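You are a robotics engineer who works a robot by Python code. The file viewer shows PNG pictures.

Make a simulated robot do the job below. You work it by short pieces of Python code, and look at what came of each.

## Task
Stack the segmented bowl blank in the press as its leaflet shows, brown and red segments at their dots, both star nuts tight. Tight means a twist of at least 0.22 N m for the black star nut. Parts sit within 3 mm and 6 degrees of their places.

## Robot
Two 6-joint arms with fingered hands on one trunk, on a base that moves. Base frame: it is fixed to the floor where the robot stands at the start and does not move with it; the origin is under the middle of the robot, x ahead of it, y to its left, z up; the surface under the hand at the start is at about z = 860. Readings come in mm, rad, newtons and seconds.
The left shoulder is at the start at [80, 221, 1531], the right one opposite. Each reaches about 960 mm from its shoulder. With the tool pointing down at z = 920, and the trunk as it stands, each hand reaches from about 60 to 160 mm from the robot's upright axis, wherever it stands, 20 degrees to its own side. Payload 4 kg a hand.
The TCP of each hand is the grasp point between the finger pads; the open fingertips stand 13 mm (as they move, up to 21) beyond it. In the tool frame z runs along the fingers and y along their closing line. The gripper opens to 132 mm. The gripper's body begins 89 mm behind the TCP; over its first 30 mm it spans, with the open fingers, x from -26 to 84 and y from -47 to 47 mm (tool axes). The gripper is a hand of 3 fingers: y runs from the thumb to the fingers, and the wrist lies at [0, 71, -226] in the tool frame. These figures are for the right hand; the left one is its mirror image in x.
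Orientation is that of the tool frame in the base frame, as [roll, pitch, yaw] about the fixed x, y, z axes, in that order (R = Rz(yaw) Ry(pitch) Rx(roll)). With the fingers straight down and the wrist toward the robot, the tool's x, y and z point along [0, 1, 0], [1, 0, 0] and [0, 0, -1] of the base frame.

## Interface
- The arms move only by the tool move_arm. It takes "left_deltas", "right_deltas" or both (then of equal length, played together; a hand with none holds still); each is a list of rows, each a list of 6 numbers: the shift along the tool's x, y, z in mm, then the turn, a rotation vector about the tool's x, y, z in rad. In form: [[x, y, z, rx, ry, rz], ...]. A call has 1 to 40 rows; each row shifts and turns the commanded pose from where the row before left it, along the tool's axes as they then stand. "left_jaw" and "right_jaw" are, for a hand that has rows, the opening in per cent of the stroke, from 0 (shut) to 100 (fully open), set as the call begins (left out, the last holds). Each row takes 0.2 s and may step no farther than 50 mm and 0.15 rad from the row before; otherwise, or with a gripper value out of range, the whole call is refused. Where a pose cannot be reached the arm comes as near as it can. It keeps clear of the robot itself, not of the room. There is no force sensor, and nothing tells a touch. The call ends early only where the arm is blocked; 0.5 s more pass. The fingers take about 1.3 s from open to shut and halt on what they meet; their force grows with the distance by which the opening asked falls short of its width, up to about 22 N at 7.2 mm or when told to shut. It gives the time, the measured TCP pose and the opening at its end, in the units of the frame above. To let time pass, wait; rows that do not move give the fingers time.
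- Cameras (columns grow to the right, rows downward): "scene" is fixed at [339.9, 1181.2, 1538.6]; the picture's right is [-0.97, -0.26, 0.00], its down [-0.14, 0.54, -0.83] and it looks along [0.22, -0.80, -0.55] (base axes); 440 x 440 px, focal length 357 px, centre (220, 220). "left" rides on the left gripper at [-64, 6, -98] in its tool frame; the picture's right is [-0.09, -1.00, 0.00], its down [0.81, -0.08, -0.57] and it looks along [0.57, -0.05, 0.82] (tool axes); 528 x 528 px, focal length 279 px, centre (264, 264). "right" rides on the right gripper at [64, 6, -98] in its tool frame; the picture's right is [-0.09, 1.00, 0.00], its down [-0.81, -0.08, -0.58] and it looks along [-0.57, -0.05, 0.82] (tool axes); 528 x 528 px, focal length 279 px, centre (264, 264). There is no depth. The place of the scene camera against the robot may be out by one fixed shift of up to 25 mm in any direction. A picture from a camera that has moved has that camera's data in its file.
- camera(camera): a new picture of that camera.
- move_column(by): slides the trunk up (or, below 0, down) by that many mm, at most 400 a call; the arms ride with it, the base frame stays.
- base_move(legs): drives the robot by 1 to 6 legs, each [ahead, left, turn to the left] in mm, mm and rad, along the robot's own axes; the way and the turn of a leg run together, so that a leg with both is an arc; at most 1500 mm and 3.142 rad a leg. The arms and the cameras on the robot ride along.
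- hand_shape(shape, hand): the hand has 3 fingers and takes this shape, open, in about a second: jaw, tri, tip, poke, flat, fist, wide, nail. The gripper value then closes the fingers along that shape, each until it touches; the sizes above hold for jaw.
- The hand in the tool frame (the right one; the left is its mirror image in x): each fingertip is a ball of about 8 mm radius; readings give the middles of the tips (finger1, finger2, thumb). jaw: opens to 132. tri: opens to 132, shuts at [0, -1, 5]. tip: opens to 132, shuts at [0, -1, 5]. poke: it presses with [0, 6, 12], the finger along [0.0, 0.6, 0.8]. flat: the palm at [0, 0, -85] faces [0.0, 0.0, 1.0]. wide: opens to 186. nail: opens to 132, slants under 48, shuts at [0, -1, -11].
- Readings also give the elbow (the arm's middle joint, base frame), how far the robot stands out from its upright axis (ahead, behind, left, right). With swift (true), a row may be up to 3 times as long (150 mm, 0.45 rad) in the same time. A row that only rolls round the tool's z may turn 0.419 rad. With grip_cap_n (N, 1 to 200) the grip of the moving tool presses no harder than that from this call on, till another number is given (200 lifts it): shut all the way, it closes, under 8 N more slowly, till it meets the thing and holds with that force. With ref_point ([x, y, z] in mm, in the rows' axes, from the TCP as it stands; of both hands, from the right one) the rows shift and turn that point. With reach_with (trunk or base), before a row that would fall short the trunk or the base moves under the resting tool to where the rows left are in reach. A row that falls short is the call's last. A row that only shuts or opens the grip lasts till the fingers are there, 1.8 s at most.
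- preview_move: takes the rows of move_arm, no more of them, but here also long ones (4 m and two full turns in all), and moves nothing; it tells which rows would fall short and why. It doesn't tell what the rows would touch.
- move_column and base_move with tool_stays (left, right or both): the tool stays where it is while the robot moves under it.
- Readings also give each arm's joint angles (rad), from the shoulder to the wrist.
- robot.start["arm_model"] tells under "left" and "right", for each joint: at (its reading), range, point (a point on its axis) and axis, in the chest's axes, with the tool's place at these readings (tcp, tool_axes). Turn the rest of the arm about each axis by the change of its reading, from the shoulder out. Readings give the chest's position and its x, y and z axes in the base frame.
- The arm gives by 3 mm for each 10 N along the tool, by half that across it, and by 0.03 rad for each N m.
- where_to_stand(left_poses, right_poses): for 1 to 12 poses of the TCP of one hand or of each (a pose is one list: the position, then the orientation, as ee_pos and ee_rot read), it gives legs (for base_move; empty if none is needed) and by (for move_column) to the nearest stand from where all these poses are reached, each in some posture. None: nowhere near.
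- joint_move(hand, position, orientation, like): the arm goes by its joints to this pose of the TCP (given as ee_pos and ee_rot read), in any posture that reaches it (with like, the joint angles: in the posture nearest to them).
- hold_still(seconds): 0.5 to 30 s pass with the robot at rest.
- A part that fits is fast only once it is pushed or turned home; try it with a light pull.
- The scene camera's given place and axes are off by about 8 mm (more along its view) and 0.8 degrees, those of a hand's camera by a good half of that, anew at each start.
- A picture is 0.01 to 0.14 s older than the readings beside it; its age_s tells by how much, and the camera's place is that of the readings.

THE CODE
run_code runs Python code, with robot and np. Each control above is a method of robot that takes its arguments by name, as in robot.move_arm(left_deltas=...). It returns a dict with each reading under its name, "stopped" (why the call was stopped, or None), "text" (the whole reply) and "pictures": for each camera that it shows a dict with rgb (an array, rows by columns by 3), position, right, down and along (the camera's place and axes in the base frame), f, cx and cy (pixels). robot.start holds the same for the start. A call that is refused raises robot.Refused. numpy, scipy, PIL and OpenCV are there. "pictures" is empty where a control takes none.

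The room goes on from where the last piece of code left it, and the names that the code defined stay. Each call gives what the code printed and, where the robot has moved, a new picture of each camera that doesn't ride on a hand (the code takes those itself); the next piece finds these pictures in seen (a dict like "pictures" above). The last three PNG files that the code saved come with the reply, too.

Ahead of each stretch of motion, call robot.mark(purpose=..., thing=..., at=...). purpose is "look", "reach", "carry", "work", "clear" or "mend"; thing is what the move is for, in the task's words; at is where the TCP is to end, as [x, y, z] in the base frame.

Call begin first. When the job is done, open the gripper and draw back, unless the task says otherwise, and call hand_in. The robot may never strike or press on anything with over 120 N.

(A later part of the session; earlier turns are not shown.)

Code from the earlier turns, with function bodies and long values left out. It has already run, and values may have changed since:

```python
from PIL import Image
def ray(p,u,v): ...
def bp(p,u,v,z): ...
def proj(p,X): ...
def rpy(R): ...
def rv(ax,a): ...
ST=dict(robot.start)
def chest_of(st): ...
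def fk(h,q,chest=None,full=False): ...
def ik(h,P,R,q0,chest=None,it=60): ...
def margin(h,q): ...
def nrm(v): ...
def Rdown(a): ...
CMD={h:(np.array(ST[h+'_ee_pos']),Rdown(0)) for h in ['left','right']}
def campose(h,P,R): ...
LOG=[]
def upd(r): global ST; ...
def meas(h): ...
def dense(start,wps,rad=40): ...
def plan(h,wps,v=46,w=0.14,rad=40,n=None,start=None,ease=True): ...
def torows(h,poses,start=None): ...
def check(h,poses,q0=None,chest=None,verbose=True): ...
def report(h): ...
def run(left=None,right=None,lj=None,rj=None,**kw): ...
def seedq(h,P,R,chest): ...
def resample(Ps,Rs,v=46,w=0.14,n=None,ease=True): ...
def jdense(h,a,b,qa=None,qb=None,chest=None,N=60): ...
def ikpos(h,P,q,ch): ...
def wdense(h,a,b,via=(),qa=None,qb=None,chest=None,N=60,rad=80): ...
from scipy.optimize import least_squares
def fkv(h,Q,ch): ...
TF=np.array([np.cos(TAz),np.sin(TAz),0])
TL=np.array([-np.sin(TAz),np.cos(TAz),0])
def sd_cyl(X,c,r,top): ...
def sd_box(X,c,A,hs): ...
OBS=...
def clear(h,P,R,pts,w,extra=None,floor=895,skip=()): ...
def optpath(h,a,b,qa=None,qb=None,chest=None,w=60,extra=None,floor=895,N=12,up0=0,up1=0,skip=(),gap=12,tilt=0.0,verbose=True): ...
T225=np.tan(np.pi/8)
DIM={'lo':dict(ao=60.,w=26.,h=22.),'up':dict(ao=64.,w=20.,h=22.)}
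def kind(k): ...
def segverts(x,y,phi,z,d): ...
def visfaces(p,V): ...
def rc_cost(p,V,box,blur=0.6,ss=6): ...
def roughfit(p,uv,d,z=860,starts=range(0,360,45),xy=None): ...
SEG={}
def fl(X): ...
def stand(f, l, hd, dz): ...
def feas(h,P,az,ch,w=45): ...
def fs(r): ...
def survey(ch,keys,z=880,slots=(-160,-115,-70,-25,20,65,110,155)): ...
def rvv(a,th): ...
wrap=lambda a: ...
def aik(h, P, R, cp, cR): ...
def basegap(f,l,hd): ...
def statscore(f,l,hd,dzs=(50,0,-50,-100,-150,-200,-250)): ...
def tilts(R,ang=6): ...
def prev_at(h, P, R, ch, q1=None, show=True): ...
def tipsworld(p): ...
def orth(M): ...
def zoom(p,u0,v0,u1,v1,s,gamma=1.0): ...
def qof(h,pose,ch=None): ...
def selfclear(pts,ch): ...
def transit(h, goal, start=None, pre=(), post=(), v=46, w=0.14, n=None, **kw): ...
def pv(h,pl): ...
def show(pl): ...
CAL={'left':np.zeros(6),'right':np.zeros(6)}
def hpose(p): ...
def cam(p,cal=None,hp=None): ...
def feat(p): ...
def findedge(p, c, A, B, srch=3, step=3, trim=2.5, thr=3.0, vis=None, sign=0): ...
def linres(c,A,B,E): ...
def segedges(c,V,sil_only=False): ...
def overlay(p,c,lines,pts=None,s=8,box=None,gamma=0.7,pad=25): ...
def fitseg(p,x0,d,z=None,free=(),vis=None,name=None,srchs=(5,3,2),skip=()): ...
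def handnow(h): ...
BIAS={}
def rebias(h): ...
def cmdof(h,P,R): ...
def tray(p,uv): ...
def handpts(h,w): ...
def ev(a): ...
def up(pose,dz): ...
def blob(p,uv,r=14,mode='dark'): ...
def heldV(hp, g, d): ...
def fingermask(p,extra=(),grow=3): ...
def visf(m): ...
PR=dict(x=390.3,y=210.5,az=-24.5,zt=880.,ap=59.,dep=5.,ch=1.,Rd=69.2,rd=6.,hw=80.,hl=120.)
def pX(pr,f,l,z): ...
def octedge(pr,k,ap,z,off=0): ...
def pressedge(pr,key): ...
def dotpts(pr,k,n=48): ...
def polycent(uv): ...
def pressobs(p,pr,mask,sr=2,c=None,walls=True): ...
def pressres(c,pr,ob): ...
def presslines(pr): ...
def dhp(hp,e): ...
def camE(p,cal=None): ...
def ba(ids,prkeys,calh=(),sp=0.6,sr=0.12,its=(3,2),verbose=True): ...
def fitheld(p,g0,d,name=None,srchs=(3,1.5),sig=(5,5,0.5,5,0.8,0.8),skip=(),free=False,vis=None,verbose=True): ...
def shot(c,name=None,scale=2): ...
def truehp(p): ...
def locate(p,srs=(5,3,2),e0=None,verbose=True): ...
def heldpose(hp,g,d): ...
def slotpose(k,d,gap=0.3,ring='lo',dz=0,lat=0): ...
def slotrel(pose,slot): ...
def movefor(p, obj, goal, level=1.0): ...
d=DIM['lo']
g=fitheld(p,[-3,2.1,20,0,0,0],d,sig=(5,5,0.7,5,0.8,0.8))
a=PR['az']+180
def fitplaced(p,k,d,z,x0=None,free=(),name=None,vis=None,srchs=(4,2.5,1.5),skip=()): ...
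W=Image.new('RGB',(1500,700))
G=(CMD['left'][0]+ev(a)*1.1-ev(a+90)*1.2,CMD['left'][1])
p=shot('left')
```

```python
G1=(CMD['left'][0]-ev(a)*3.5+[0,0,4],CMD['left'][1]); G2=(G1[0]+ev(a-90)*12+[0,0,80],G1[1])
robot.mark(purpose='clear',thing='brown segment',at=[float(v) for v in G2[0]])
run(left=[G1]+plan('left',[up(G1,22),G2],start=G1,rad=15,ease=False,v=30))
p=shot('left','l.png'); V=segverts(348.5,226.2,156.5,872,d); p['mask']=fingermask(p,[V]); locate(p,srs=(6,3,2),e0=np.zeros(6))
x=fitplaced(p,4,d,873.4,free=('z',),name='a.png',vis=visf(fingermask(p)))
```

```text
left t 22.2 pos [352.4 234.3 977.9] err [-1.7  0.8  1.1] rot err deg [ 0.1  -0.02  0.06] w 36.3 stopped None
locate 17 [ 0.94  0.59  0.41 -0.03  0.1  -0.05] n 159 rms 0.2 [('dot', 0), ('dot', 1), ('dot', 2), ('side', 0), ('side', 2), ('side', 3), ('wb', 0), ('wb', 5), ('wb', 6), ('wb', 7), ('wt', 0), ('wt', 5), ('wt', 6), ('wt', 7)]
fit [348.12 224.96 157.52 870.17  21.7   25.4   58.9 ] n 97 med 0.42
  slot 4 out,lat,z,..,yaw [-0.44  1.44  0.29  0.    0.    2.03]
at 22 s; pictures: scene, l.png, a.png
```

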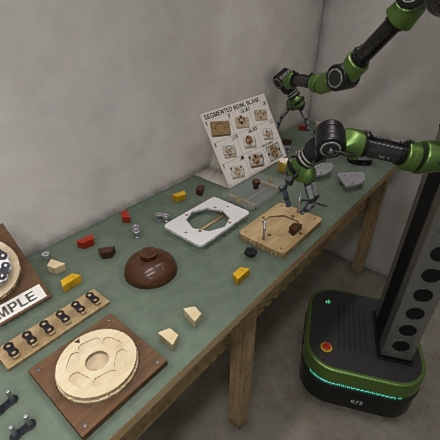

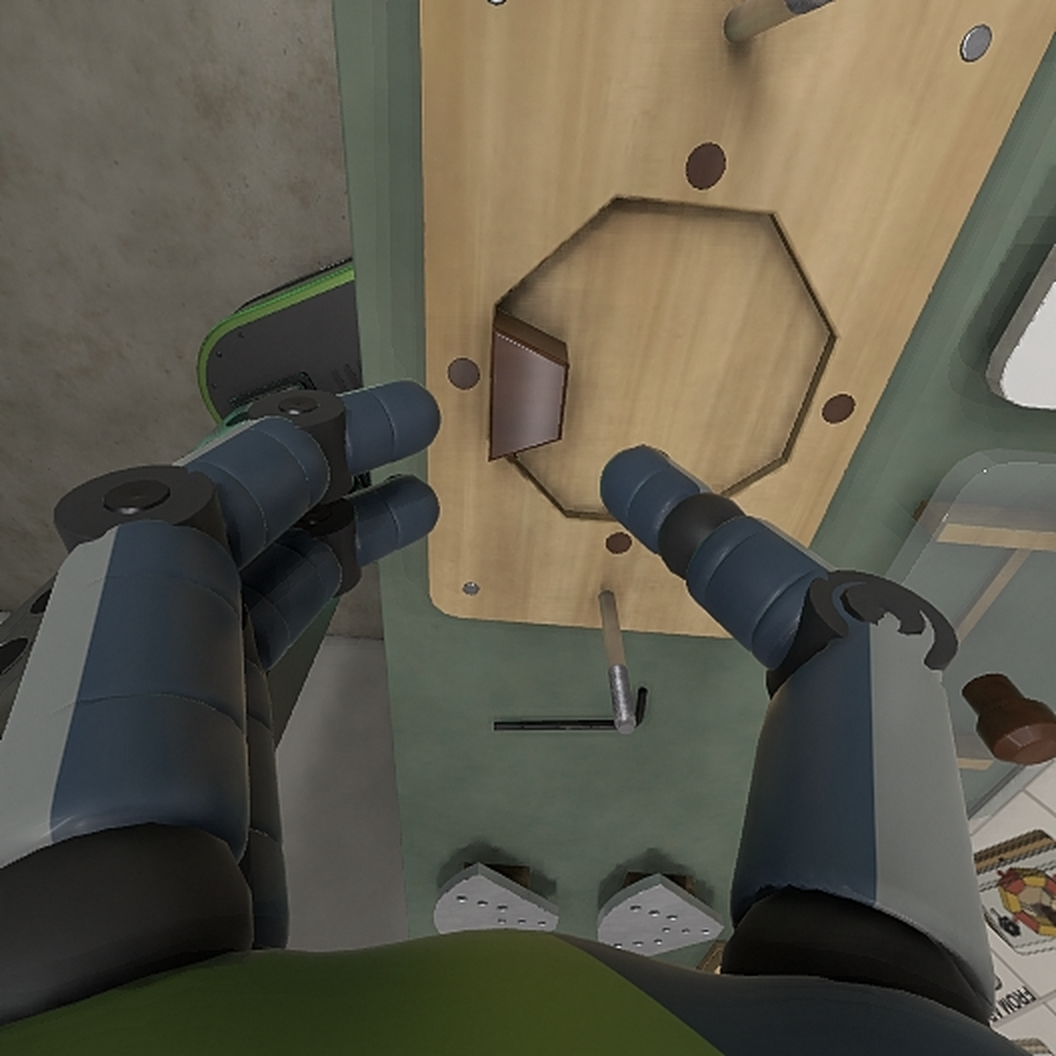

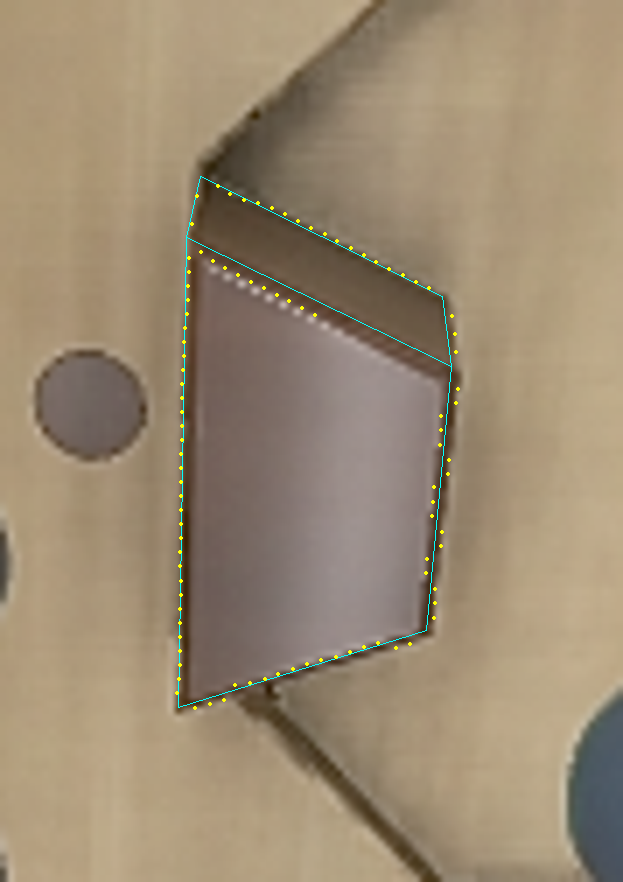

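```python
def seglocal(d):
    # inner (shrunk) prism in the segment's frame; x outward, z up from its foot
    r=d['r']; w=d['w']; lo=d['ao']*T225; li=(d['ao']-w)*T225; c=np.cos(np.pi/8)
    lo2=lo-r*T225-r/c; li2=li+r*T225-r/c
    L=np.array([(w/2-r,-lo2),(w/2-r,lo2),(-w/2+r,li2),(-w/2+r,-li2)])
    return np.vstack([np.c_[L,np.full(4,r)],np.c_[L,np.full(4,d['h']-r)]])
def segworld(pose,d): return pose[0]+seglocal(d)@pose[1].T
def seghull(pose,d): return pose[0]+segverts(0,0,0,0,d)@pose[1].T
def silline(c,V,e,r):
    A,B=V[e[0]],V[e[1]]; nn=nrm(np.cross(B-A,A-c['position'])); 
    if nn@(A-V.mean(0))<0: nn=-nn
    return A+r*nn,B+r*nn
def segobs(p,c,pose,d,sr,pol=0,vis=None,skip=(),thr=3.0):
    V=segworld(pose,d); ob=[]; ctr=proj(c,V.mean(0))[0]
    for e in segedges(c,V,True):
        if e in skip or e[1]-e[0]==4: continue
        A,B=silline(c,V,e,d['r']); (a_,b_),_=proj(c,np.array([A,B])); t=b_-a_; so=np.sign(np.array([-t[1],t[0]])@(a_-ctr))
        E=findedge(p,c,A,B,sr,2,trim=1.5,vis=vis,sign=pol*so,thr=thr)
        if len(E)>=3: ob.append((e,E))
    return ob
def segres(c,pose,d,ob,per=False):
    V=segworld(pose,d); r=[linres(c,*silline(c,V,e,d['r']),E) for e,E in ob]
    if per: return {e:(round(float(np.median(x)),2),len(x)) for (e,E),x in zip(ob,r)}
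    return np.concatenate(r) if r else np.zeros(0)
def rob(r,s=0.3): r=r/s; return r/np.sqrt(np.sqrt(1+r**2))
def P3(x,y,z,az): return np.array([x,y,z],float),rv([0,0,1],np.radians(az))
def segover(p,c,pose,d,ob,name,s=0):
    V=segworld(pose,d); im=overlay(p,c,[silline(c,V,e,d['r']) for e in segedges(c,V,True)],np.vstack([E[:,1:3] for e,E in ob]) if ob else None,s=s,pad=15)
    if name: im.save(name)
    return im
# put the camera's height error, found by the touch, into the calibration
for i in (13,14,15,16,17): pass
ids=[9,10,11,13,14,15,16,17]
CAL0={'left':np.array([-1.0,-2.4,-5.6,0,0,0]),'right':np.array([-1.0,-2.0,2.0,0,0,0])}
ba(ids,['x','y','az','zt','ap','dep','ch','Rd','rd','hw','hl'],calh=('left',),its=(2,))
zf=PR['zt']-PR['dep']
d0=dict(ao=59.3,w=25.7,h=24.,r=1.2)
x0=np.r_[59.3,25.7,24,zf+0.5, 349.6,224.2,156, 348.5,225,157.2, 348.2,225.4,156.8, 348.2,225.4,156.8]
def un(x): return dict(ao=x[0],w=x[1],h=x[2],r=1.2),[P3(x[4+3*j],x[5+3*j],x[3],x[6+3*j]) for j in range(4)]
pi=[14,15,16,17]
for sr in (3,2,1.5):
    dd,ps=un(x0); obs=[segobs(LOG[i],camE(LOG[i]),ps[j],dd,sr,pol=1,vis=visf(fingermask(LOG[i],grow=1)) if i<17 and False else None) for j,i in enumerate(pi)]
    def res(x):
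        dd,ps=un(x); return np.concatenate([rob(segres(camE(LOG[i]),ps[j],dd,obs[j])) for j,i in enumerate(pi)]+[(x[10:12]-x[13:15])/0.03])
    x0=least_squares(res,x0).x
dd,ps=un(x0); print(dd,'foot above floor',x0[3]-zf)
for j,i in enumerate(pi): print(i,slotrel(ps[j],slotpose(4,dd,0)),segres(camE(LOG[i]),ps[j],dd,obs[j],True))
segover(LOG[17],camE(LOG[17]),ps[3],dd,obs[3],'a.png'); segover(LOG[15],camE(LOG[15]),ps[1],dd,obs[1],'b.png')
```

```text
{'x': 391.02, 'y': 206.08, 'az': -24.52, 'zt': 875.26, 'ap': 60.47, 'dep': 7.1, 'ch': 1.1, 'Rd': 70.97, 'rd': 5.93, 'hw': 84.61, 'hl': 124.49}
{'left': array([ 0.012,  0.113,  0.421,  0.219,  0.14 , -0.021]), 'right': array([0., 0., 0., 0., 0., 0.])}
9 left [-0.2  -1.19  0.01 -0.01 -0.09 -0.04] n 141 rms 0.09 ee-hp [-0.8 -1.6  0.1]
10 left [-0.    0.85 -0.72  0.06 -0.04  0.02] n 208 rms 0.1 ee-hp [-0.4 -1.  -0.7]
11 left [-0.37 -0.62  1.15 -0.02 -0.01  0.06] n 226 rms 0.12 ee-hp [-1.3 -1.2 -0.9]
13 left [ 0.05  0.67 -0.52  0.01  0.01  0.05] n 224 rms 0.09 ee-hp [ 0.2  1.  -1. ]
14 left [-0.04  0.38 -0.06 -0.02  0.09 -0.01] n 235 rms 0.14 ee-hp [-0.6  1.5 -1.1]
15 left [ 0.46 -0.25  0.42 -0.05 -0.02 -0.06] n 229 rms 0.09 ee-hp [ 0.2 -1.6 -0.2]
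16 left [-0.64 -0.32 -0.46 -0.    0.03  0.03] n 227 rms 0.13 ee-hp [-1.2 -1.4 -1. ]
17 left [ 0.74  0.48  0.18  0.01  0.   -0.04] n 159 rms 0.19 ee-hp [ 0.6 -0.3  0.3]
{'ao': np.float64(61.100825855515644), 'w': np.float64(26.368606506228826), 'h': np.float64(22.851465102979517), 'r': 1.2} foot above floor 1.2002717052210983
14 [-1.67  1.88  1.2   0.    0.    0.44] {(4, 5): (0.01, 47), (5, 6): (-0.01, 26), (6, 7): (0.05, 26), (0, 3): (-0.0, 28)}
15 [-0.47  1.56  1.2   0.    0.    1.6 ] {(4, 5): (-0.03, 46), (5, 6): (-0.07, 26), (6, 7): (-0.02, 26), (0, 3): (0.03, 28)}
16 [-0.09  1.4   1.2   0.    0.    1.46] {(4, 5): (0.14, 46), (5, 6): (0.39, 26), (6, 7): (-0.06, 26), (0, 3): (-0.06, 27)}
17 [-0.17  1.38  1.2   0.    0.    1.38] {(4, 5): (-0.35, 31), (5, 6): (-0.09, 15), (6, 7): (0.21, 18), (0, 3): (-0.02, 17)}
at 22 s; pictures: a.png, b.png
```

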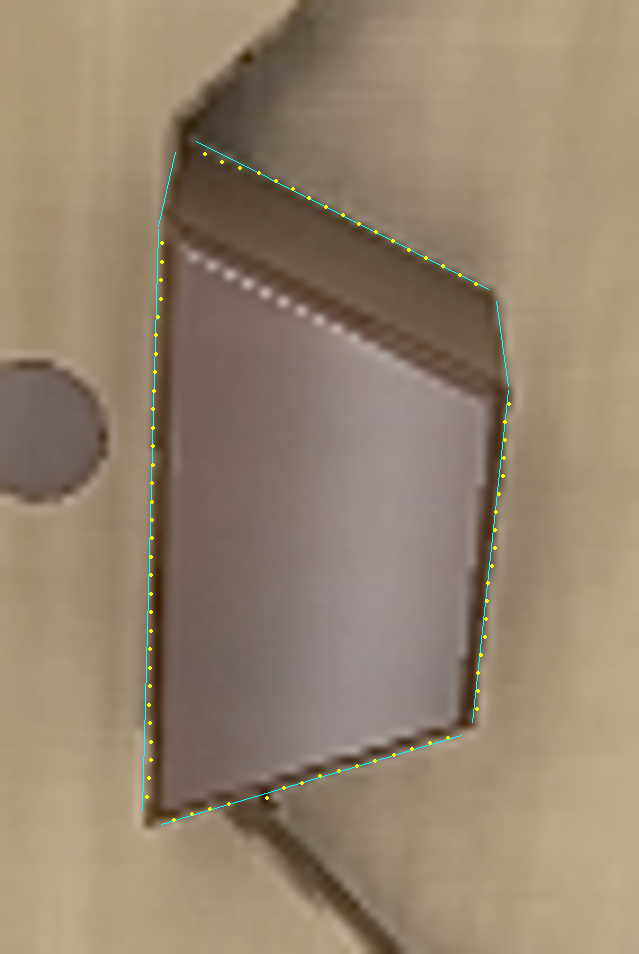

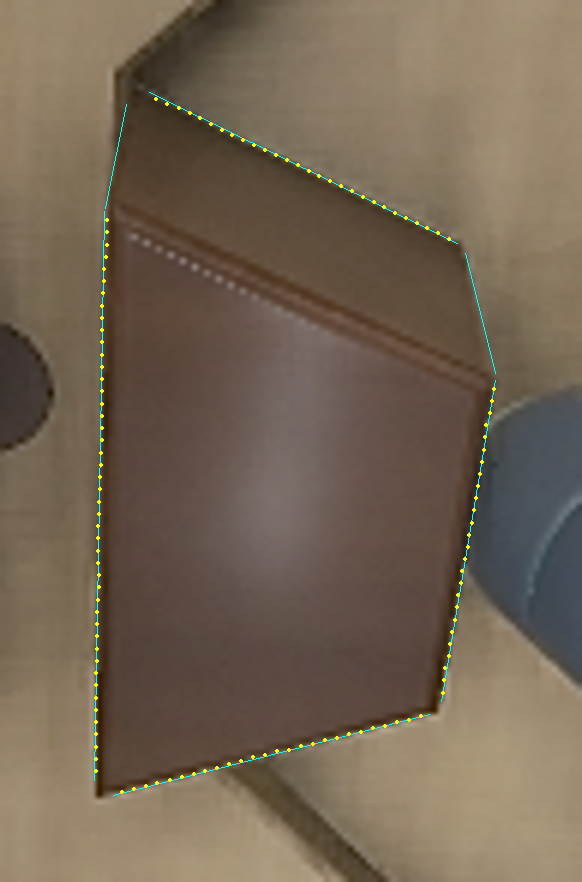

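```python
def topline(pose,d,e):
    V=segworld(pose,d); z=pose[1][:,2]*d['r']; return V[e[0]]+z,V[e[1]]+z
TOPE=[(4,5),(5,6),(6,7),(7,4)]
p=LOG[17]; c=camE(p)
x0=np.r_[59.6,26.4,24,1.2, 349.6,223.7,156, 348.3,224.5,157.2, 348.0,224.8,156.8]
pi=[14,15,17]
def un(x): return dict(ao=x[0],w=x[1],h=x[2],r=x[3]),[P3(x[4+3*j],x[5+3*j],zf,x[6+3*j]) for j in range(3)]
for sr in (2.5,1.5,1.0):
    dd,ps=un(x0); obs=[segobs(LOG[i],camE(LOG[i]),ps[j],dd,max(sr,1.5),pol=1) for j,i in enumerate(pi)]
    ctr=proj(c,ps[2][0]+[0,0,24])[0]; tob=[]
    for e in TOPE:
        A,B=topline(ps[2],dd,e); (a_,b_),_=proj(c,np.array([A,B])); t=b_-a_; so=np.sign(np.array([-t[1],t[0]])@(a_-ctr))
        tob.append((e,findedge(p,c,A,B,sr,2,sign=-so)))
    def res(x):
        dd,ps=un(x); return np.concatenate([rob(segres(camE(LOG[i]),ps[j],dd,obs[j])) for j,i in enumerate(pi)]+[rob(linres(c,*topline(ps[2],dd,e),E)) for e,E in tob if len(E)])
    x0=least_squares(res,x0).x
dd,ps=un(x0); print(dd)
for j,i in enumerate(pi): print(i,slotrel(ps[j],slotpose(4,dd,0)),segres(camE(LOG[i]),ps[j],dd,obs[j],True))
print([(e,np.median(linres(c,*topline(ps[2],dd,e),E)).round(2),len(E)) for e,E in tob])
for j,i,nm in [(2,17,'a.png'),(1,15,'b.png')]:
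    c_=camE(LOG[i]); V=segworld(ps[j],dd); H=seghull(ps[j],dd)
    overlay(LOG[i],c_,[silline(c_,V,e,dd['r']) for e in segedges(c_,V,True)]+[topline(ps[j],dd,e) for e in TOPE]+[H[[4,7]]-[0,0,dd['r']]],np.vstack([E[:,1:3] for e,E in tob]) if i==17 else None,s=0,pad=12).save(nm)
```

```text
{'ao': np.float64(60.371770479951316), 'w': np.float64(26.316758814377142), 'h': np.float64(24.40487469936702), 'r': np.float64(1.4071330333236254)}
14 [-1.7   1.96  0.    0.    0.    0.44] {(4, 5): (0.03, 46), (5, 6): (0.04, 26), (6, 7): (0.05, 25), (0, 3): (-0.05, 27)}
15 [-0.49  1.63  0.    0.    0.    1.62] {(4, 5): (-0.01, 45), (5, 6): (-0.0, 26), (6, 7): (-0.03, 25), (0, 3): (-0.01, 27)}
17 [-0.33  1.31  0.    0.    0.    1.54] {(4, 5): (-0.12, 30), (5, 6): (0.12, 14), (6, 7): (0.02, 17), (0, 3): (0.08, 17)}
[((4, 5), np.float64(0.06), 30), ((5, 6), np.float64(-0.31), 15), ((6, 7), np.float64(-0.06), 16), ((7, 4), np.float64(0.24), 17)]
at 22 s; pictures: a.png, b.png
```

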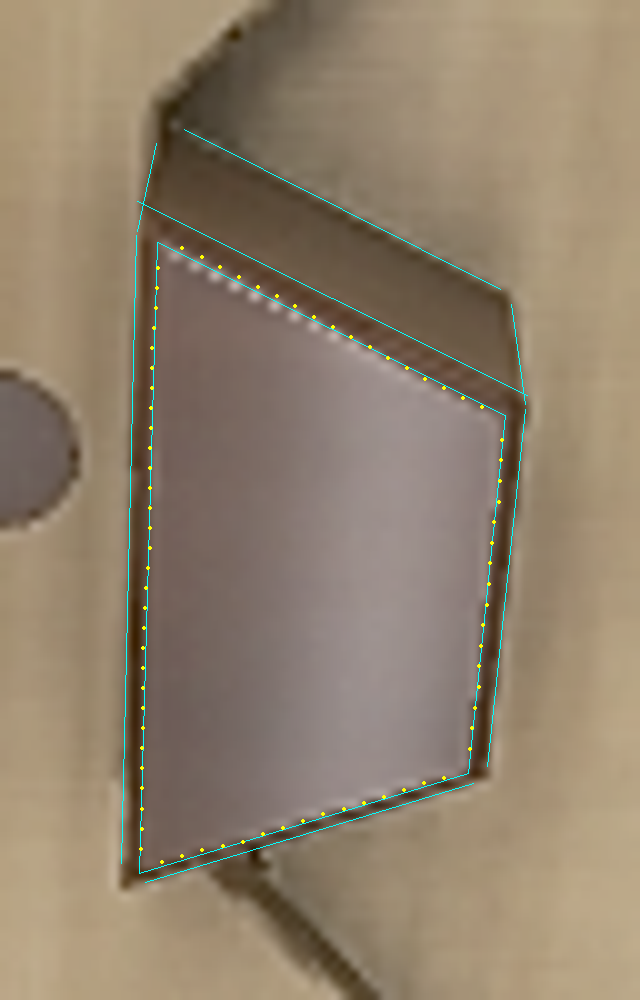

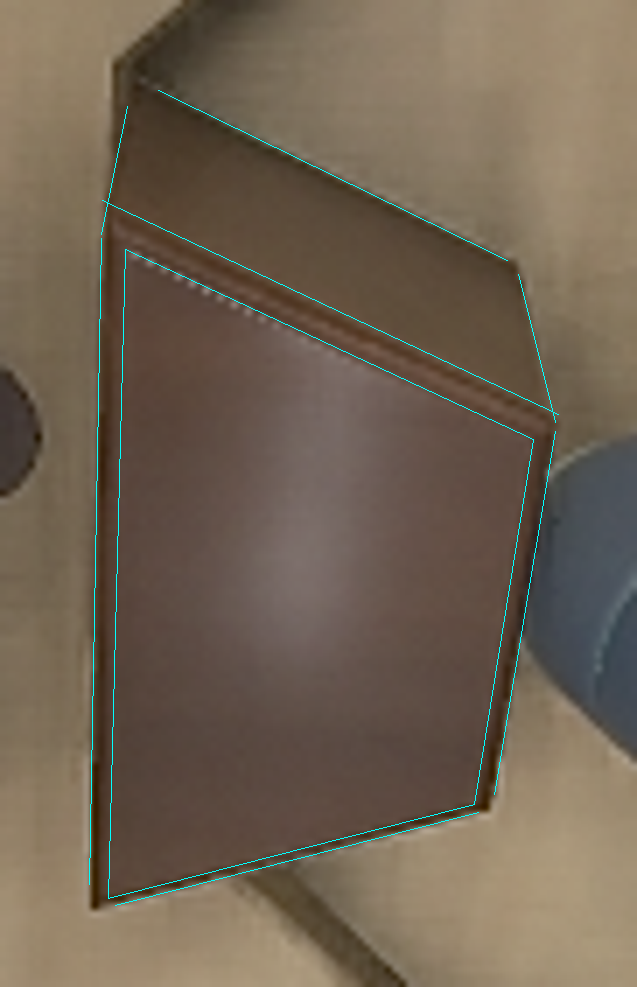

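```python
def ba(ids,prkeys,calh=(),sp=0.7,sr=0.1,its=(2,),verbose=True,csig=(1.5,1.0,0.7,0.3,0.3,0.3)):
    for it in its:
        if it:
            for i in ids: p=LOG[i]; p['ob']=pressobs(p,PR,p['mask'],it,camE(p))
        x0=np.r_[[PR[k] for k in prkeys],np.concatenate([CAL[h] for h in calh]) if calh else [],np.concatenate([LOG[i]['e'] for i in ids])]
        def unpack(x):
            pr=dict(PR); pr.update(zip(prkeys,x)); j=len(prkeys); cal=dict(CAL)
            for h in calh: cal[h]=x[j:j+6]; j+=6
            return pr,cal,x[j:].reshape(-1,6)
        def res(x):
            pr,cal,E=unpack(x); r=[]
            for i,e in zip(ids,E):
                p=LOG[i]; r.append(rob(pressres(cam(p,cal[p['cam']],dhp(p['hp'],e)),pr,p['ob']),0.35))
                ee=np.array(p['st'][p['cam']+'_ee_pos'])-p['hp'][0]
                r.append((e-np.r_[0.3*ee,0,0,0])/np.array([sp]*3+[sr]*3))
            for h in calh: r.append((cal[h]-CAL0[h])/np.array(csig)/(1 if h=='left' else np.array([1.5,1.5,3,1,1,1])))
            return np.concatenate(r)
        s=least_squares(res,x0); pr,cal,E=unpack(s.x); PR.update(pr); CAL.update(cal)
        for i,e in zip(ids,E): LOG[i]['e']=e
    if verbose:
        print({k:round(float(v),2) for k,v in PR.items()}); print(CAL)
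        for i in ids:
            p=LOG[i]; r=pressres(camE(p),PR,p['ob']); print(i,p['cam'],p['e'].round(2),'n',len(r),'rms',np.sqrt((r**2).mean()).round(2))
PR['ap']=60.
ba(ids,['x','y','az','zt','dep','ch','Rd','rd','hw','hl'],calh=('left',),its=(0,))
DIM['lo']=dict(ao=59.2,w=26.1,h=24.8,r=1.3); DIM['up']=dict(ao=64.,w=20.,h=24.8,r=1.3)
def fitfree(p,x0,d,z=None,pol=0,name=None,srs=(4,2.5,1.5),vis=None,c=None,zs=3.0,top=False,skip=(),verbose=True):
    c=c or camE(p); x=np.r_[x0[:2],z,x0[2]]
    for sr in srs:
        ob=segobs(p,c,P3(*x),d,sr,pol,vis,skip)
        x=least_squares(lambda y:np.r_[rob(segres(c,P3(*y),d,ob))*0.35,(y[2]-z)/zs],x).x
    if verbose: print('seg',x.round(2),segres(c,P3(*x),d,ob,True))
    if name: segover(p,c,P3(*x),d,ob,name)
    return x
for i in (6,7,8):
    LOG[i]['e']=np.zeros(6); fitfree(LOG[i],[318,-123,80.5] if i<8 else [319,-121,80],DIM['lo'],861,pol=1,zs=10)
LOG[4]['e']=np.zeros(6); CAL['right']=CAL0['right'].copy(); fitfree(LOG[4],[463,-567,-78.4],DIM['lo'],861,pol=0,zs=10,name='a.png')
for nm,uv,xx in [('distal c',(165,203.5),-21.5),('distal out',(141.3,203.5),-21.5),('mid c',(85,246.5),-23),('mid out',(45,255),-23),('thumb mid c',(425,297),-11),('thumb mid out',(460.5,316),-11)]:
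    o,dd=tray(LOG[8],uv); print(nm,o+dd*(xx-o[0])/dd[0])
o,d1=tray(LOG[6],(128.7,202.5)); o,d2=tray(LOG[6],(139.7,257.2)); t=np.linalg.lstsq(np.array([d1,-d2]).T,np.array([-24,0,0]),rcond=None)[0]; print('distal knuckle',o+t[0]*d1)
c=camE(LOG[17])
for uv in [(606/2,598/2),(737/2,27/2)]:
    X=bp(c,*uv,PR['zt']); print('rod foot',X,(X-pX(PR,0,0,0))@ev(PR['az']),(X-pX(PR,0,0,0))@ev(PR['az']+90))
f=pX(PR,0,-101,0); print([(hh,proj(c,f+[0,0,hh])[0].round(1)*2) for hh in (40,45,70,75)])
```

```text
{'x': 393.43, 'y': 206.4, 'az': -24.54, 'zt': 882.13, 'ap': 60.0, 'dep': 7.04, 'ch': 1.09, 'Rd': 70.43, 'rd': 5.89, 'hw': 83.96, 'hl': 123.54}
{'left': array([-1.011, -2.359, -5.583,  0.211,  0.141, -0.004]), 'right': array([0., 0., 0., 0., 0., 0.])}
9 left [-0.24 -1.53 -0.64  0.02 -0.06 -0.04] n 141 rms 0.09
10 left [-0.03  0.71 -0.92  0.05 -0.04  0.02] n 208 rms 0.1
11 left [-0.54 -0.75  1.17 -0.02 -0.02  0.06] n 226 rms 0.12
13 left [-0.12  0.54 -0.52  0.    0.01  0.04] n 224 rms 0.09
14 left [-0.22  0.26 -0.05 -0.03  0.08 -0.01] n 235 rms 0.14
15 left [ 0.33 -0.41  0.44 -0.05 -0.02 -0.06] n 229 rms 0.09
16 left [-0.77 -0.48 -0.45 -0.01  0.02  0.03] n 227 rms 0.13
17 left [ 0.62  0.23 -0.39  0.01  0.02 -0.05] n 159 rms 0.19
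seg [ 317.9  -125.39  860.05   80.01] {(4, 5): (-0.06, 36), (5, 6): (0.16, 19), (6, 7): (-0.56, 20), (0, 3): (-0.25, 18)}
seg [ 318.29 -122.11  861.     80.82] {(5, 6): (0.0, 25), (6, 7): (-0.06, 3)}
seg [ 319.67 -122.19  861.35   80.14] {(4, 5): (-0.05, 38), (5, 6): (0.02, 27), (6, 7): (-0.77, 24), (0, 3): (-0.02, 28)}
seg [ 462.32 -567.34  860.09  -78.33] {(4, 5): (-0.01, 41), (5, 6): (-0.04, 23), (2, 3): (0.1, 22), (0, 3): (0.05, 21)}
distal c [-21.5    35.239  -8.387]
distal out [-21.5    43.057 -10.056]
mid c [-23.     45.967 -41.935]
mid out [-23.     52.883 -46.863]
thumb mid c [-11.    -52.239 -38.297]
thumb mid out [-11.    -59.303 -45.85 ]
distal knuckle [-20.44   48.481  -7.824]
rod foot [350.484 112.539 882.128] -0.08927784085509671 -103.21427074977841
rod foot [435.534 298.955 882.128] -0.13471172518516994 101.68643368527741
[(40, array([617. , 659.4])), (45, array([618.4, 668.8])), (70, array([626.4, 721.4])), (75, array([628.2, 733.2]))]
at 22 s; pictures: a.png
```

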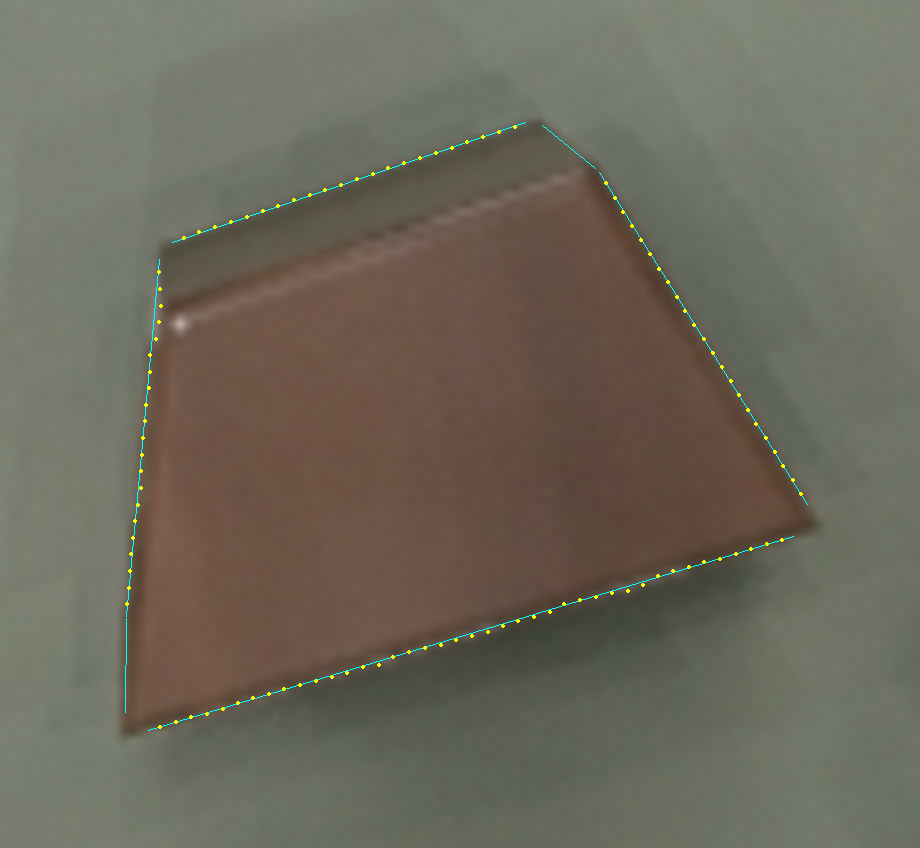

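```python
ZT=860.
x=fitfree(LOG[4],[319,-893,-110],DIM['lo'],860,pol=-1,zs=0.3,srs=(6,4,2),name='a.png'); SEG['M1']=x[[0,1,3]]
SEG['B1']=np.array([462.3,-567.3,-78.3])
OBS['rod1']=lambda X:sd_cyl(X,pX(PR,0,102.5,0),5,955); OBS['rod2']=lambda X:sd_cyl(X,pX(PR,0,-102.5,0),5,955)
OBS['press']=lambda X:sd_box(X,pX(PR,0,0,-11),np.array([ev(PR['az']),ev(PR['az']+90),[0,0,1]]).T,np.array([84,124,11.]))
def handpts(h,w):
    s=1 if h=='right' else -1; a=w/2+8; k1=a+15-max(0,a-34)*0.3; k2=45+(a-20)*0.55
    return np.array([(12,a,5,8),(-12,a,5,8),(0,-a,4,8),(12,k1,-8,10),(-12,k1,-8,10),(0,-k1,-8,10),(12,k2,-42,10),(-12,k2,-42,10),(0,-k2-5,-39,11),(0,0,-112,47),(s*64,6,-105,24),(0,30,-170,45),(0,71,-226,55)],float)
def Rg(az,tilt=0): return Rdown(az)@rv([1,0,0],np.radians(tilt))
print('wrist for tilt +7',Rg(0,7)@np.array([0,71,-226]),'fingertip',Rg(0,7)@np.array([0,20,5]))
def test(h,P,R,ch,w=45,txt=''):
    Q,m=aik(h,np.array(P,float),R,*ch); Pp,Rr,pts=fkv(h,Q,ch); D=clear(h,Pp,Rr,pts,w,floor=0)
    print(txt,h,'margin',m[0].round(2),'q',Q[0].round(2),'self',selfclear(pts,ch)[0].round(),{k:round(v.min()) for k,v in D.items() if v.min()<25})
c0=chest_of(ST)
def chz(dz): c=chest_of(ST); return (c[0]+[0,0,dz],c[1])
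for dz in (-120,-150,-180):
    print(dz)
    s=SEG['M1']; test('right',[s[0],s[1],881],Rg(s[2]+180,6),chz(dz),txt='M1')
    s=SEG['B3']; test('left',[s[0],s[1],881],Rg(s[2],-7),chz(dz),txt='B3')
for dz in (0,20,50):
    print(dz)
    for k in (7,1): S=slotpose(k,DIM['lo']); test('right',S[0]+[0,0,21],Rg(PR['az']+45*k+180,6),chz(dz),30,txt=f'M1 slot {k}')
    S=slotpose(6,DIM['lo']); test('left',S[0]+[0,0,21],Rg(PR['az']+270,-7),chz(dz),30,txt='B3 slot 6')
    s=SEG['B1']
    for t in (0,-6): test('right',[s[0],s[1],883],Rg(s[2],t),chz(dz),txt=f'B1 pick {t}')
    S=slotpose(0,DIM['lo']); test('right',S[0]+[0,0,21],Rg(PR['az'],0),chz(dz),30,txt='B1 slot 0')
```

```text
seg [ 320.49 -885.77  859.96 -109.72] {(4, 5): (-0.09, 18), (1, 2): (-0.39, 4), (2, 3): (-0.02, 9), (0, 3): (0.22, 5)}
wrist for tilt +7 [ 98.013   0.    215.663] fingertip [19.242  0.    -7.4  ]
-120
M1 right margin 0.09 q [ 1.13  0.86 -0.    0.54 -0.71 -0.9  -2.04] self 371.0 {'wall2': 5}
B3 left margin 0.2 q [-0.3   0.83 -0.    0.63 -0.29 -0.95 -2.6 ] self 332.0 {}
-150
M1 right margin 0.31 q [ 1.13  0.81 -0.    0.71 -0.65 -1.   -2.14] self 361.0 {'wall2': 5}
B3 left margin 0.37 q [-0.3   0.8  -0.    0.77 -0.27 -1.06 -2.63] self 327.0 {}
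-180
M1 right margin 0.5 q [ 1.13  0.8  -0.    0.83 -0.62 -1.08 -2.21] self 358.0 {'wall2': 5}
B3 left margin 0.34 q [-0.3   0.8  -0.    0.87 -0.26 -1.15 -2.66] self 325.0 {}
0
M1 slot 7 right margin 0.2 q [-1.01  0.59  0.    0.71 -0.63 -1.81 -0.91] self 172.0 {'press': -1}
M1 slot 1 right margin 0.75 q [-0.99  0.33  0.    1.13 -0.6  -0.86 -2.25] self 130.0 {'press': -1}
B3 slot 6 left margin 0.47 q [-0.33 -0.23 -0.    1.82 -0.57 -1.54 -1.67] self 56.0 {'rod2': 4, 'press': -1}
B1 pick 0 right margin 0.03 q [ 0.81  0.71 -0.    0.47  0.36 -1.79  0.53] self 348.0 {'wall': 22}
B1 pick -6 right margin 0.19 q [ 0.78  0.57 -0.    0.75  0.32 -1.82  0.58] self 309.0 {}
B1 slot 0 right margin 0.28 q [-0.73  0.61  0.    0.69  0.63 -1.62  1.09] self 228.0 {'press': 1}
20
M1 slot 7 right margin 0.11 q [-1.01  0.64  0.    0.55 -0.62 -1.72 -0.85] self 180.0 {'press': -1}
M1 slot 1 right margin 0.8 q [-0.99  0.35  0.    1.04 -0.63 -0.8  -2.2 ] self 134.0 {'press': -1}
B3 slot 6 left margin 0.52 q [-0.33 -0.22 -0.    1.76 -0.57 -1.49 -1.63] self 57.0 {'rod2': 4, 'press': -1}
B1 pick 0 right margin -0.17 q [ 0.81  0.81 -0.    0.21  0.35 -1.64  0.47] self 373.0 {}
B1 pick -6 right margin 0.16 q [ 0.78  0.62 -0.    0.6   0.32 -1.72  0.55] self 323.0 {}
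B1 slot 0 right margin 0.08 q [-0.73  0.67  0.    0.52  0.63 -1.53  1.02] self 239.0 {'press': 1}
50
M1 slot 7 right margin -0.21 q [-1.01  0.77  0.    0.21 -0.61 -1.55 -0.73] self 198.0 {'press': 4}
M1 slot 1 right margin 0.61 q [-0.99  0.39  0.    0.89 -0.71 -0.71 -2.1 ] self 141.0 {'press': -1}
B3 slot 6 left margin 0.59 q [-0.33 -0.21 -0.    1.66 -0.58 -1.42 -1.59] self 59.0 {'rod2': 4, 'press': -1}
B1 pick 0 right margin -0.48 q [ 0.81  0.78 -0.    0.21  0.35 -1.61  0.46] self 366.0 {}
B1 pick -6 right margin -0.15 q [ 0.78  0.77 -0.    0.21  0.31 -1.5   0.48] self 363.0 {}
B1 slot 0 right margin -0.23 q [-0.73  0.79  0.    0.21  0.65 -1.37  0.91] self 261.0 {'press': 7}
at 22 s; pictures: a.png
```

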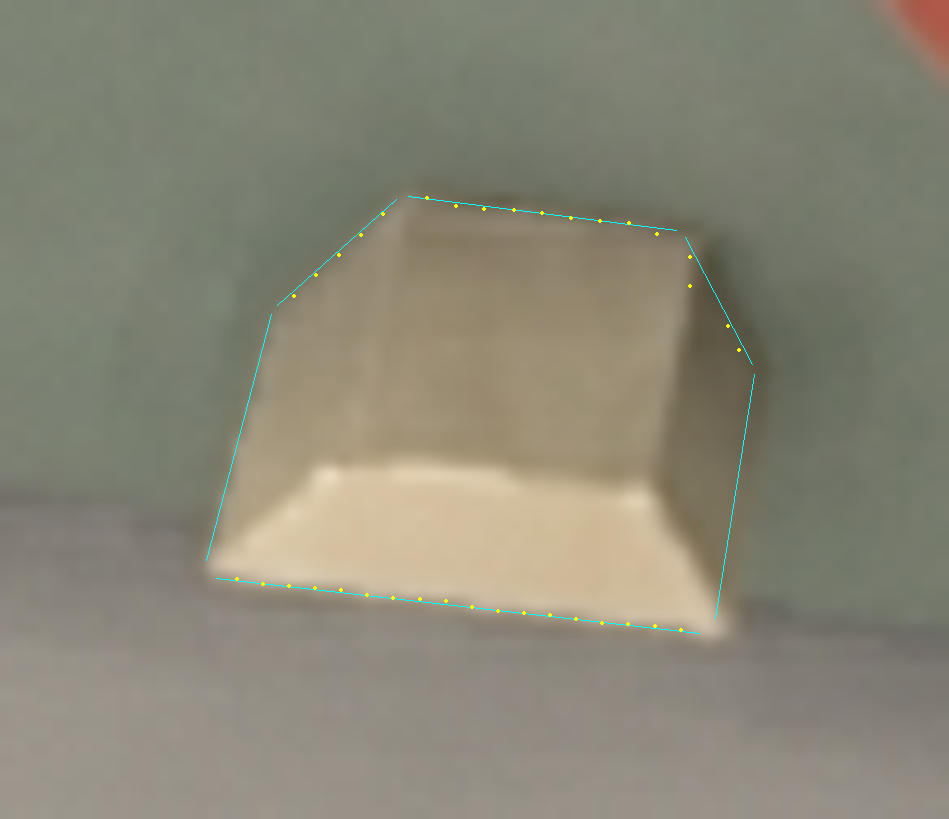

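```python
p=LOG[4]; print([fl(bp(camE(p),*uv,860)).round() for uv in [(525,104),(440,216),(300,398),(200,443),(138,433),(2,411)]])
OBS['wall']=lambda X:778-X@TF
OBS['wall2']=lambda X:X@TL+724
def armgap(pl,pr,ch=None):
    ch=ch or chest_of(ST); N=max(len(pl),len(pr)); X={}
    for h,ps in (('left',pl),('right',pr)):
        ps=list(ps)+[ps[-1]]*(N-len(ps)); P=np.array([a for a,b in ps]); R=np.array([b for a,b in ps]); Q,m=aik(h,P,R,*ch); _,_,pts=fkv(h,Q,ch)
        H=handpts(h,50); A=P[:,None]+np.einsum('nij,kj->nki',R,H[:,:3]); f=np.linspace(0,1,6)[None,:,None]
        X[h]=(np.concatenate([A,pts[:,3:4]*(1-f)+pts[:,5:6]*f,pts[:,1:2]*(1-f)+pts[:,3:4]*f],1),np.r_[H[:,3],[60]*12])
    D=np.linalg.norm(X['left'][0][:,:,None]-X['right'][0][:,None],axis=-1)-X['left'][1][:,None]-X['right'][1][None]
    return D.min((1,2)).round()
DZ=-125
rebias('left'); rebias('right'); print(BIAS)
s=SEG['M1']; HR=(np.array([s[0],s[1],938-DZ])+28*TL,Rg(s[2]+180,10))
s=SEG['B3']; HL=(np.array([s[0],s[1],938.-DZ]),Rg(s[2],-7))
pl=transit('left',cmdof('left',*HL),width=45,floor=900,gap=25,N=16,w=0.145)
pr=transit('right',cmdof('right',*HR),width=100,floor=895,gap=20,n=min(len(pl),22))
print(len(pl),len(pr),armgap(pl,pr).min()); show(pl[::3]); show(pr[::3]); pv('left',pl); pv('right',pr)
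```

```text
[array([ 773., -255.]), array([ 774., -327.]), array([ 778., -573.]), array([ 693., -729.]), array([ 608., -729.]), array([ 443., -728.])]
{'left': (array([ 2.334, -1.114, -0.797]), array([[ 1.   ,  0.001,  0.001],
       [-0.001,  1.   , -0.   ],
       [-0.001,  0.   ,  1.   ]])), 'right': (array([-0.454, -0.642, -0.764]), array([[ 1.   , -0.002, -0.002],
       [ 0.002,  1.   ,  0.002],
       [ 0.002, -0.002,  1.   ]]))}
left clear {} margin [1.56 0.72 0.37 2.35 0.08 0.34] tilt 36.0 zmax 1062.0
right clear {'wall': 5, 'wall2': 14, 'floor': 34} margin [0.79 1.48 0.86 2.12 0.01 0.81] tilt 10.0 zmax 1062.0
41 22 310.0
[359. 231. 977.] az 151 tilt 2
[388. 217. 978.] az 128 tilt 9
[418. 203. 978.] az 105 tilt 16
[448. 187. 979.] az 83 tilt 23
[479. 172. 980.] az 60 tilt 29
[509. 156. 982.] az 35 tilt 33
[538. 141. 986.] az 9 tilt 36
[567. 125. 992.] az -19 tilt 36
[ 596.  110. 1001.] az -47 tilt 35
[ 623.   95. 1011.] az -74 tilt 32
[ 650.   80. 1022.] az -99 tilt 27
[ 677.   66. 1035.] az -123 tilt 21
[ 703.   51. 1048.] az -146 tilt 14
[ 728.   37. 1060.] az -169 tilt 8
[ 436. -598.  942.] az 1 tilt 1
[ 406. -631.  952.] az 11 tilt 4
[ 390. -671.  968.] az 21 tilt 3
[ 378. -712.  987.] az 32 tilt 3
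[ 366. -751. 1006.] az 42 tilt 4
[ 354. -791. 1026.] az 52 tilt 6
[ 342. -829. 1046.] az 62 tilt 8
[ 332. -861. 1062.] az 70 tilt 10
every row is in reach
every row is in reach
at 22 s; pictures: scene
```

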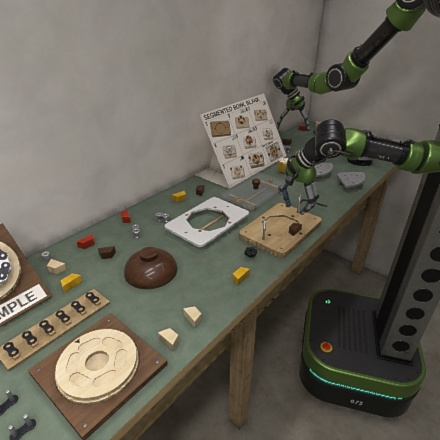

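```python
pl=transit('left',cmdof('left',*HL),width=45,floor=900,gap=25,N=16,w=0.149,n=40)
rows=np.array(torows('left',pl)); print(np.linalg.norm(rows[:,3:],axis=1).max())
pr=transit('right',cmdof('right',*HR),width=100,floor=895,gap=20,n=30,verbose=False)
def trunk(by,**kw):
    c0=np.array(ST['chest position']); r=upd(robot.move_column(by=float(by),**kw)); c1=np.array(r['chest position'])
    for h in CMD:
        if kw.get('tool_stays') not in (h,'both'): CMD[h]=(CMD[h][0]+[0,0,by],CMD[h][1])
    print('trunk',(c1-c0).round(1),r['stopped'],r['trunk travel left (down, up)']); report('left'); report('right')
if np.linalg.norm(rows[:,3:],axis=1).max()<0.15:
    s=SEG['M1']; robot.mark(purpose='reach',thing='pale segment (right hand) and brown segment (left hand)',at=[float(s[0]),float(s[1]),881.])
    run(left=pl,right=pr,lj=46/1.32,rj=40/1.32)
    trunk(DZ)
    pL=shot('left','l.png'); pR=shot('right','r.png')
```

```text
left clear {} margin [1.56 0.72 0.37 2.35 0.08 0.34] tilt 36.0 zmax 1062.0
0.14703400136228834
left t 31.4 pos [ 729.6   35.3 1064.6] err [-2.3  1.2  2.4] rot err deg [ 0.25  0.05 -0.04] w 45.8 stopped None
right t 31.4 pos [ 331.  -859.6 1063.2] err [-1.   1.5  1. ] rot err deg [ 0.15  0.01 -0.06] w 39.8 stopped None
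trunk [  -0.7   -0.4 -124.8] None [-659.0, 181.0]
left t 33.6 pos [730.2  35.2 939.6] err [-1.7  1.1  2.4] rot err deg [ 0.25  0.05 -0.04] w 45.8 stopped None
right t 33.6 pos [ 329.8 -858.1  939.2] err [-2.2  3.   2. ] rot err deg [ 0.15  0.01 -0.06] w 39.8 stopped None
at 34 s; pictures: scene, l.png, r.png
```

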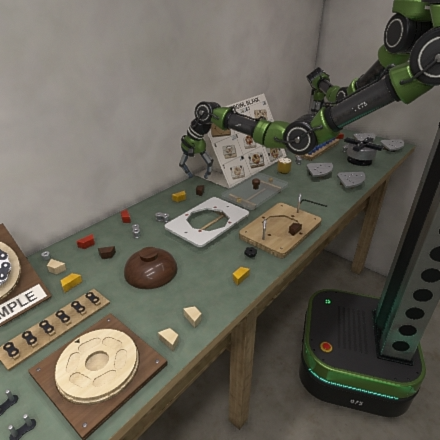

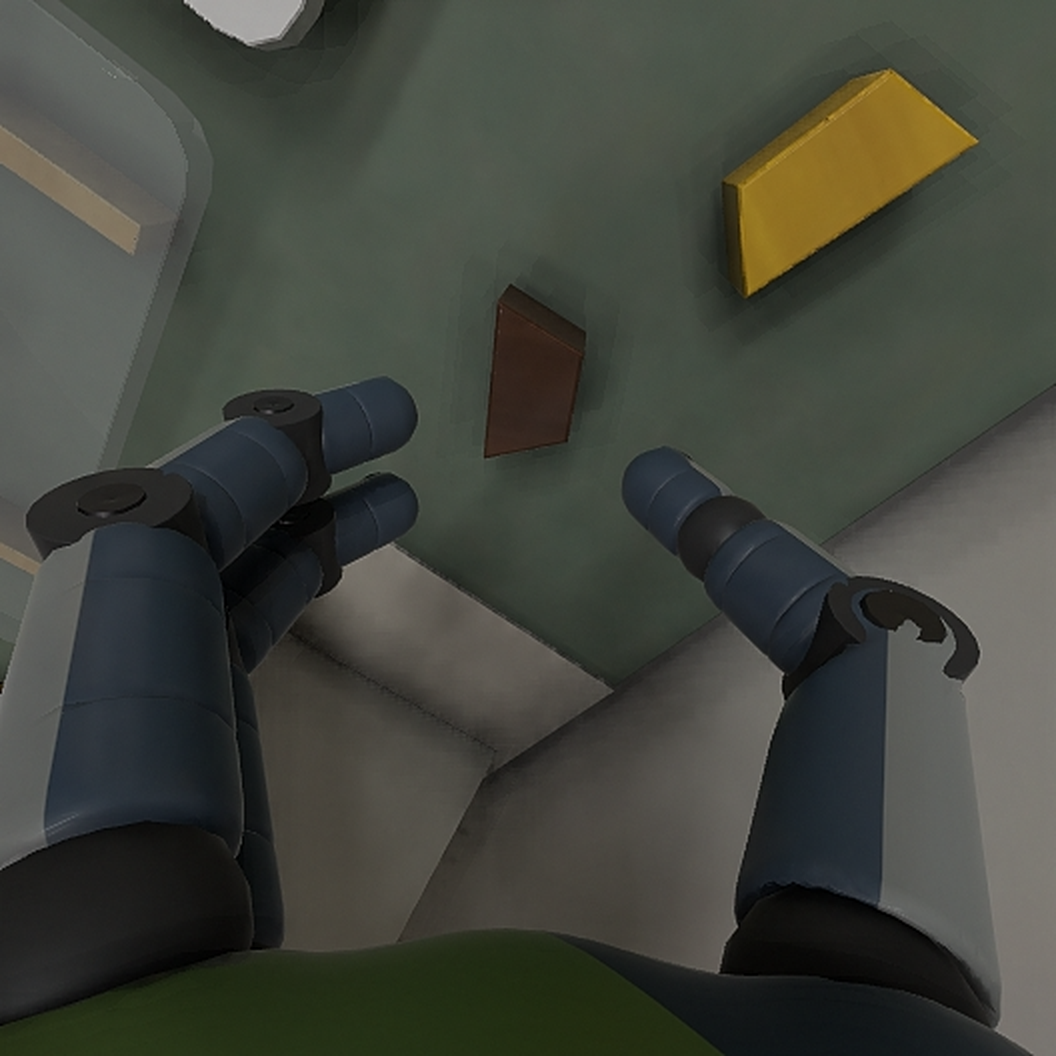

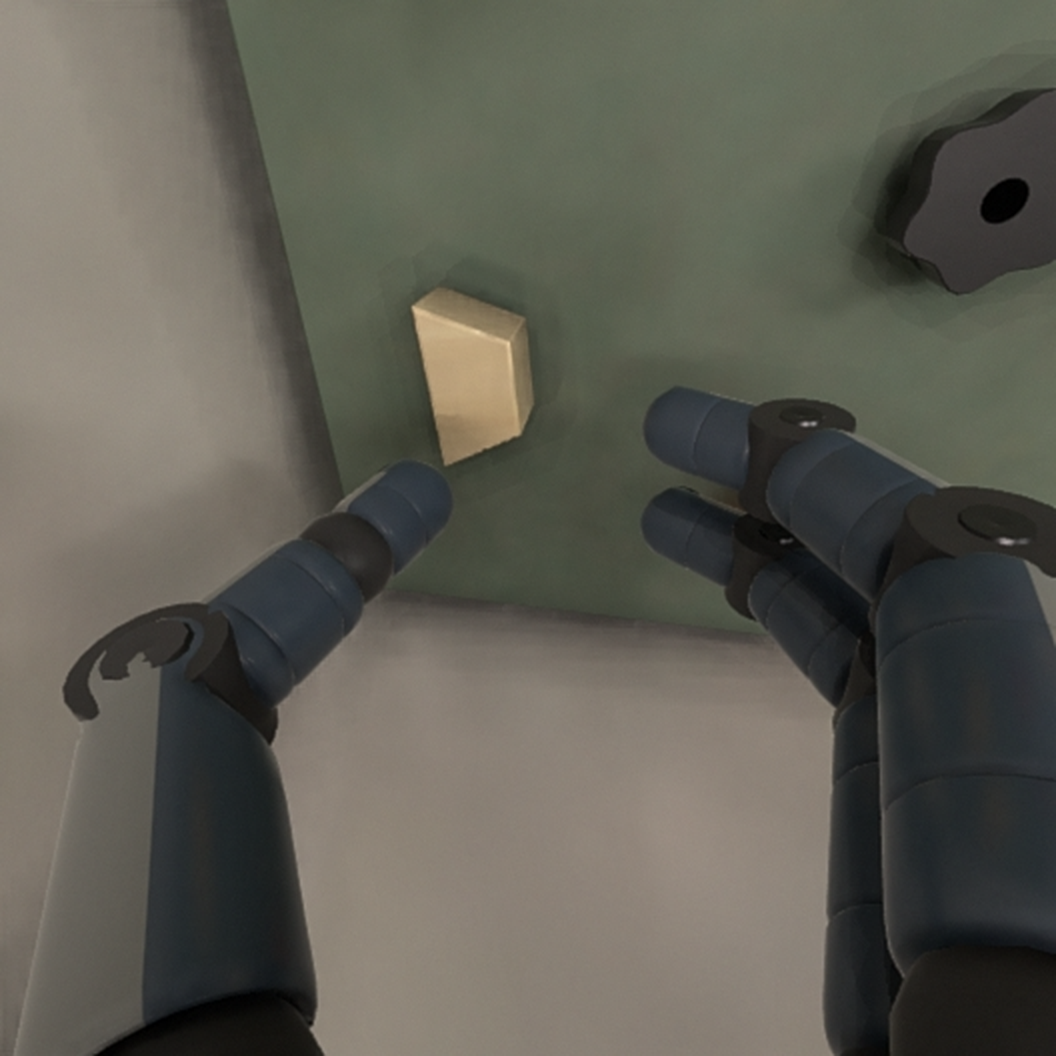

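```python
def findseg(p,k,uv=None,pol=0,name=None,z=None,zs=2.0):
    d=DIM[kind(k)]; c=camE(p); z=ZT if z is None else z
    xy=SEG[k][:2] if uv is None else bp(c,*uv,z+12)[:2]
    r=roughfit(c,None,dict(d,h=d['h']-1),z=z+0.5,starts=[SEG[k][2]],xy=xy)[0][1]
    x=fitfree(p,r,d,z,pol=pol,name=name,zs=zs,srs=(3,2,1.5)); SEG[k]=x[[0,1,3]]; return x
xM=findseg(pR,'M1',(237,187),name='a.png'); xB=findseg(pL,'B3',(267,187),name='b.png')
print('wall',[fl(bp(camE(pR),*uv,860)).round(1) for uv in [(114,0),(145,140),(169,245),(200,296),(370,315)]],'M1',fl(xM))
c=camE(pL); x=fitseg(pL,SEG['Y2']+[0,-3,0],dict(ao=64,w=20,h=22.4),z=861.2,free=('h','w','ao'),srchs=(12,6,3,2),name='c.png')
SEG['Y2']=x[:3]
print('nut',bp(camE(pR),502,100.5,878),bp(camE(LOG[4]),161.4,370.5,878))
o,d1=ray(camE(pR),502.3,100.3); o2,d2=ray(camE(LOG[4]),161.4,370.5); t=np.linalg.lstsq(np.array([d1,-d2]).T,o2-o,rcond=None)[0]; print(o+t[0]*d1,o2+t[1]*d2)
```

```text
seg [ 317.9  -883.17  862.11 -109.61] {(4, 5): (-0.0, 37), (5, 6): (0.15, 18), (2, 3): (-0.06, 19), (0, 3): (-0.07, 20)}
seg [ 727.63   38.77  861.   -174.26] {(4, 5): (-0.05, 35), (5, 6): (0.16, 19), (6, 7): (-0.29, 20), (0, 3): (-0.12, 20)}
wall [array([ 578. , -726.8]), array([ 643. , -727.6]), array([ 721.7, -728. ]), array([ 774. , -709.2]), array([ 771.1, -561.8])] M1 [ 664.84  -662.598]
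fit [759.05  68.92 -38.85 861.2    0.01  27.66 -44.85] n 221 med 0.18
nut [ 324.411 -753.976  878.   ] [ 326.121 -758.259  878.   ]
[ 324.005 -754.388  879.257] [ 327.204 -756.222  879.443]
at 34 s; pictures: a.png, b.png, c.png
```

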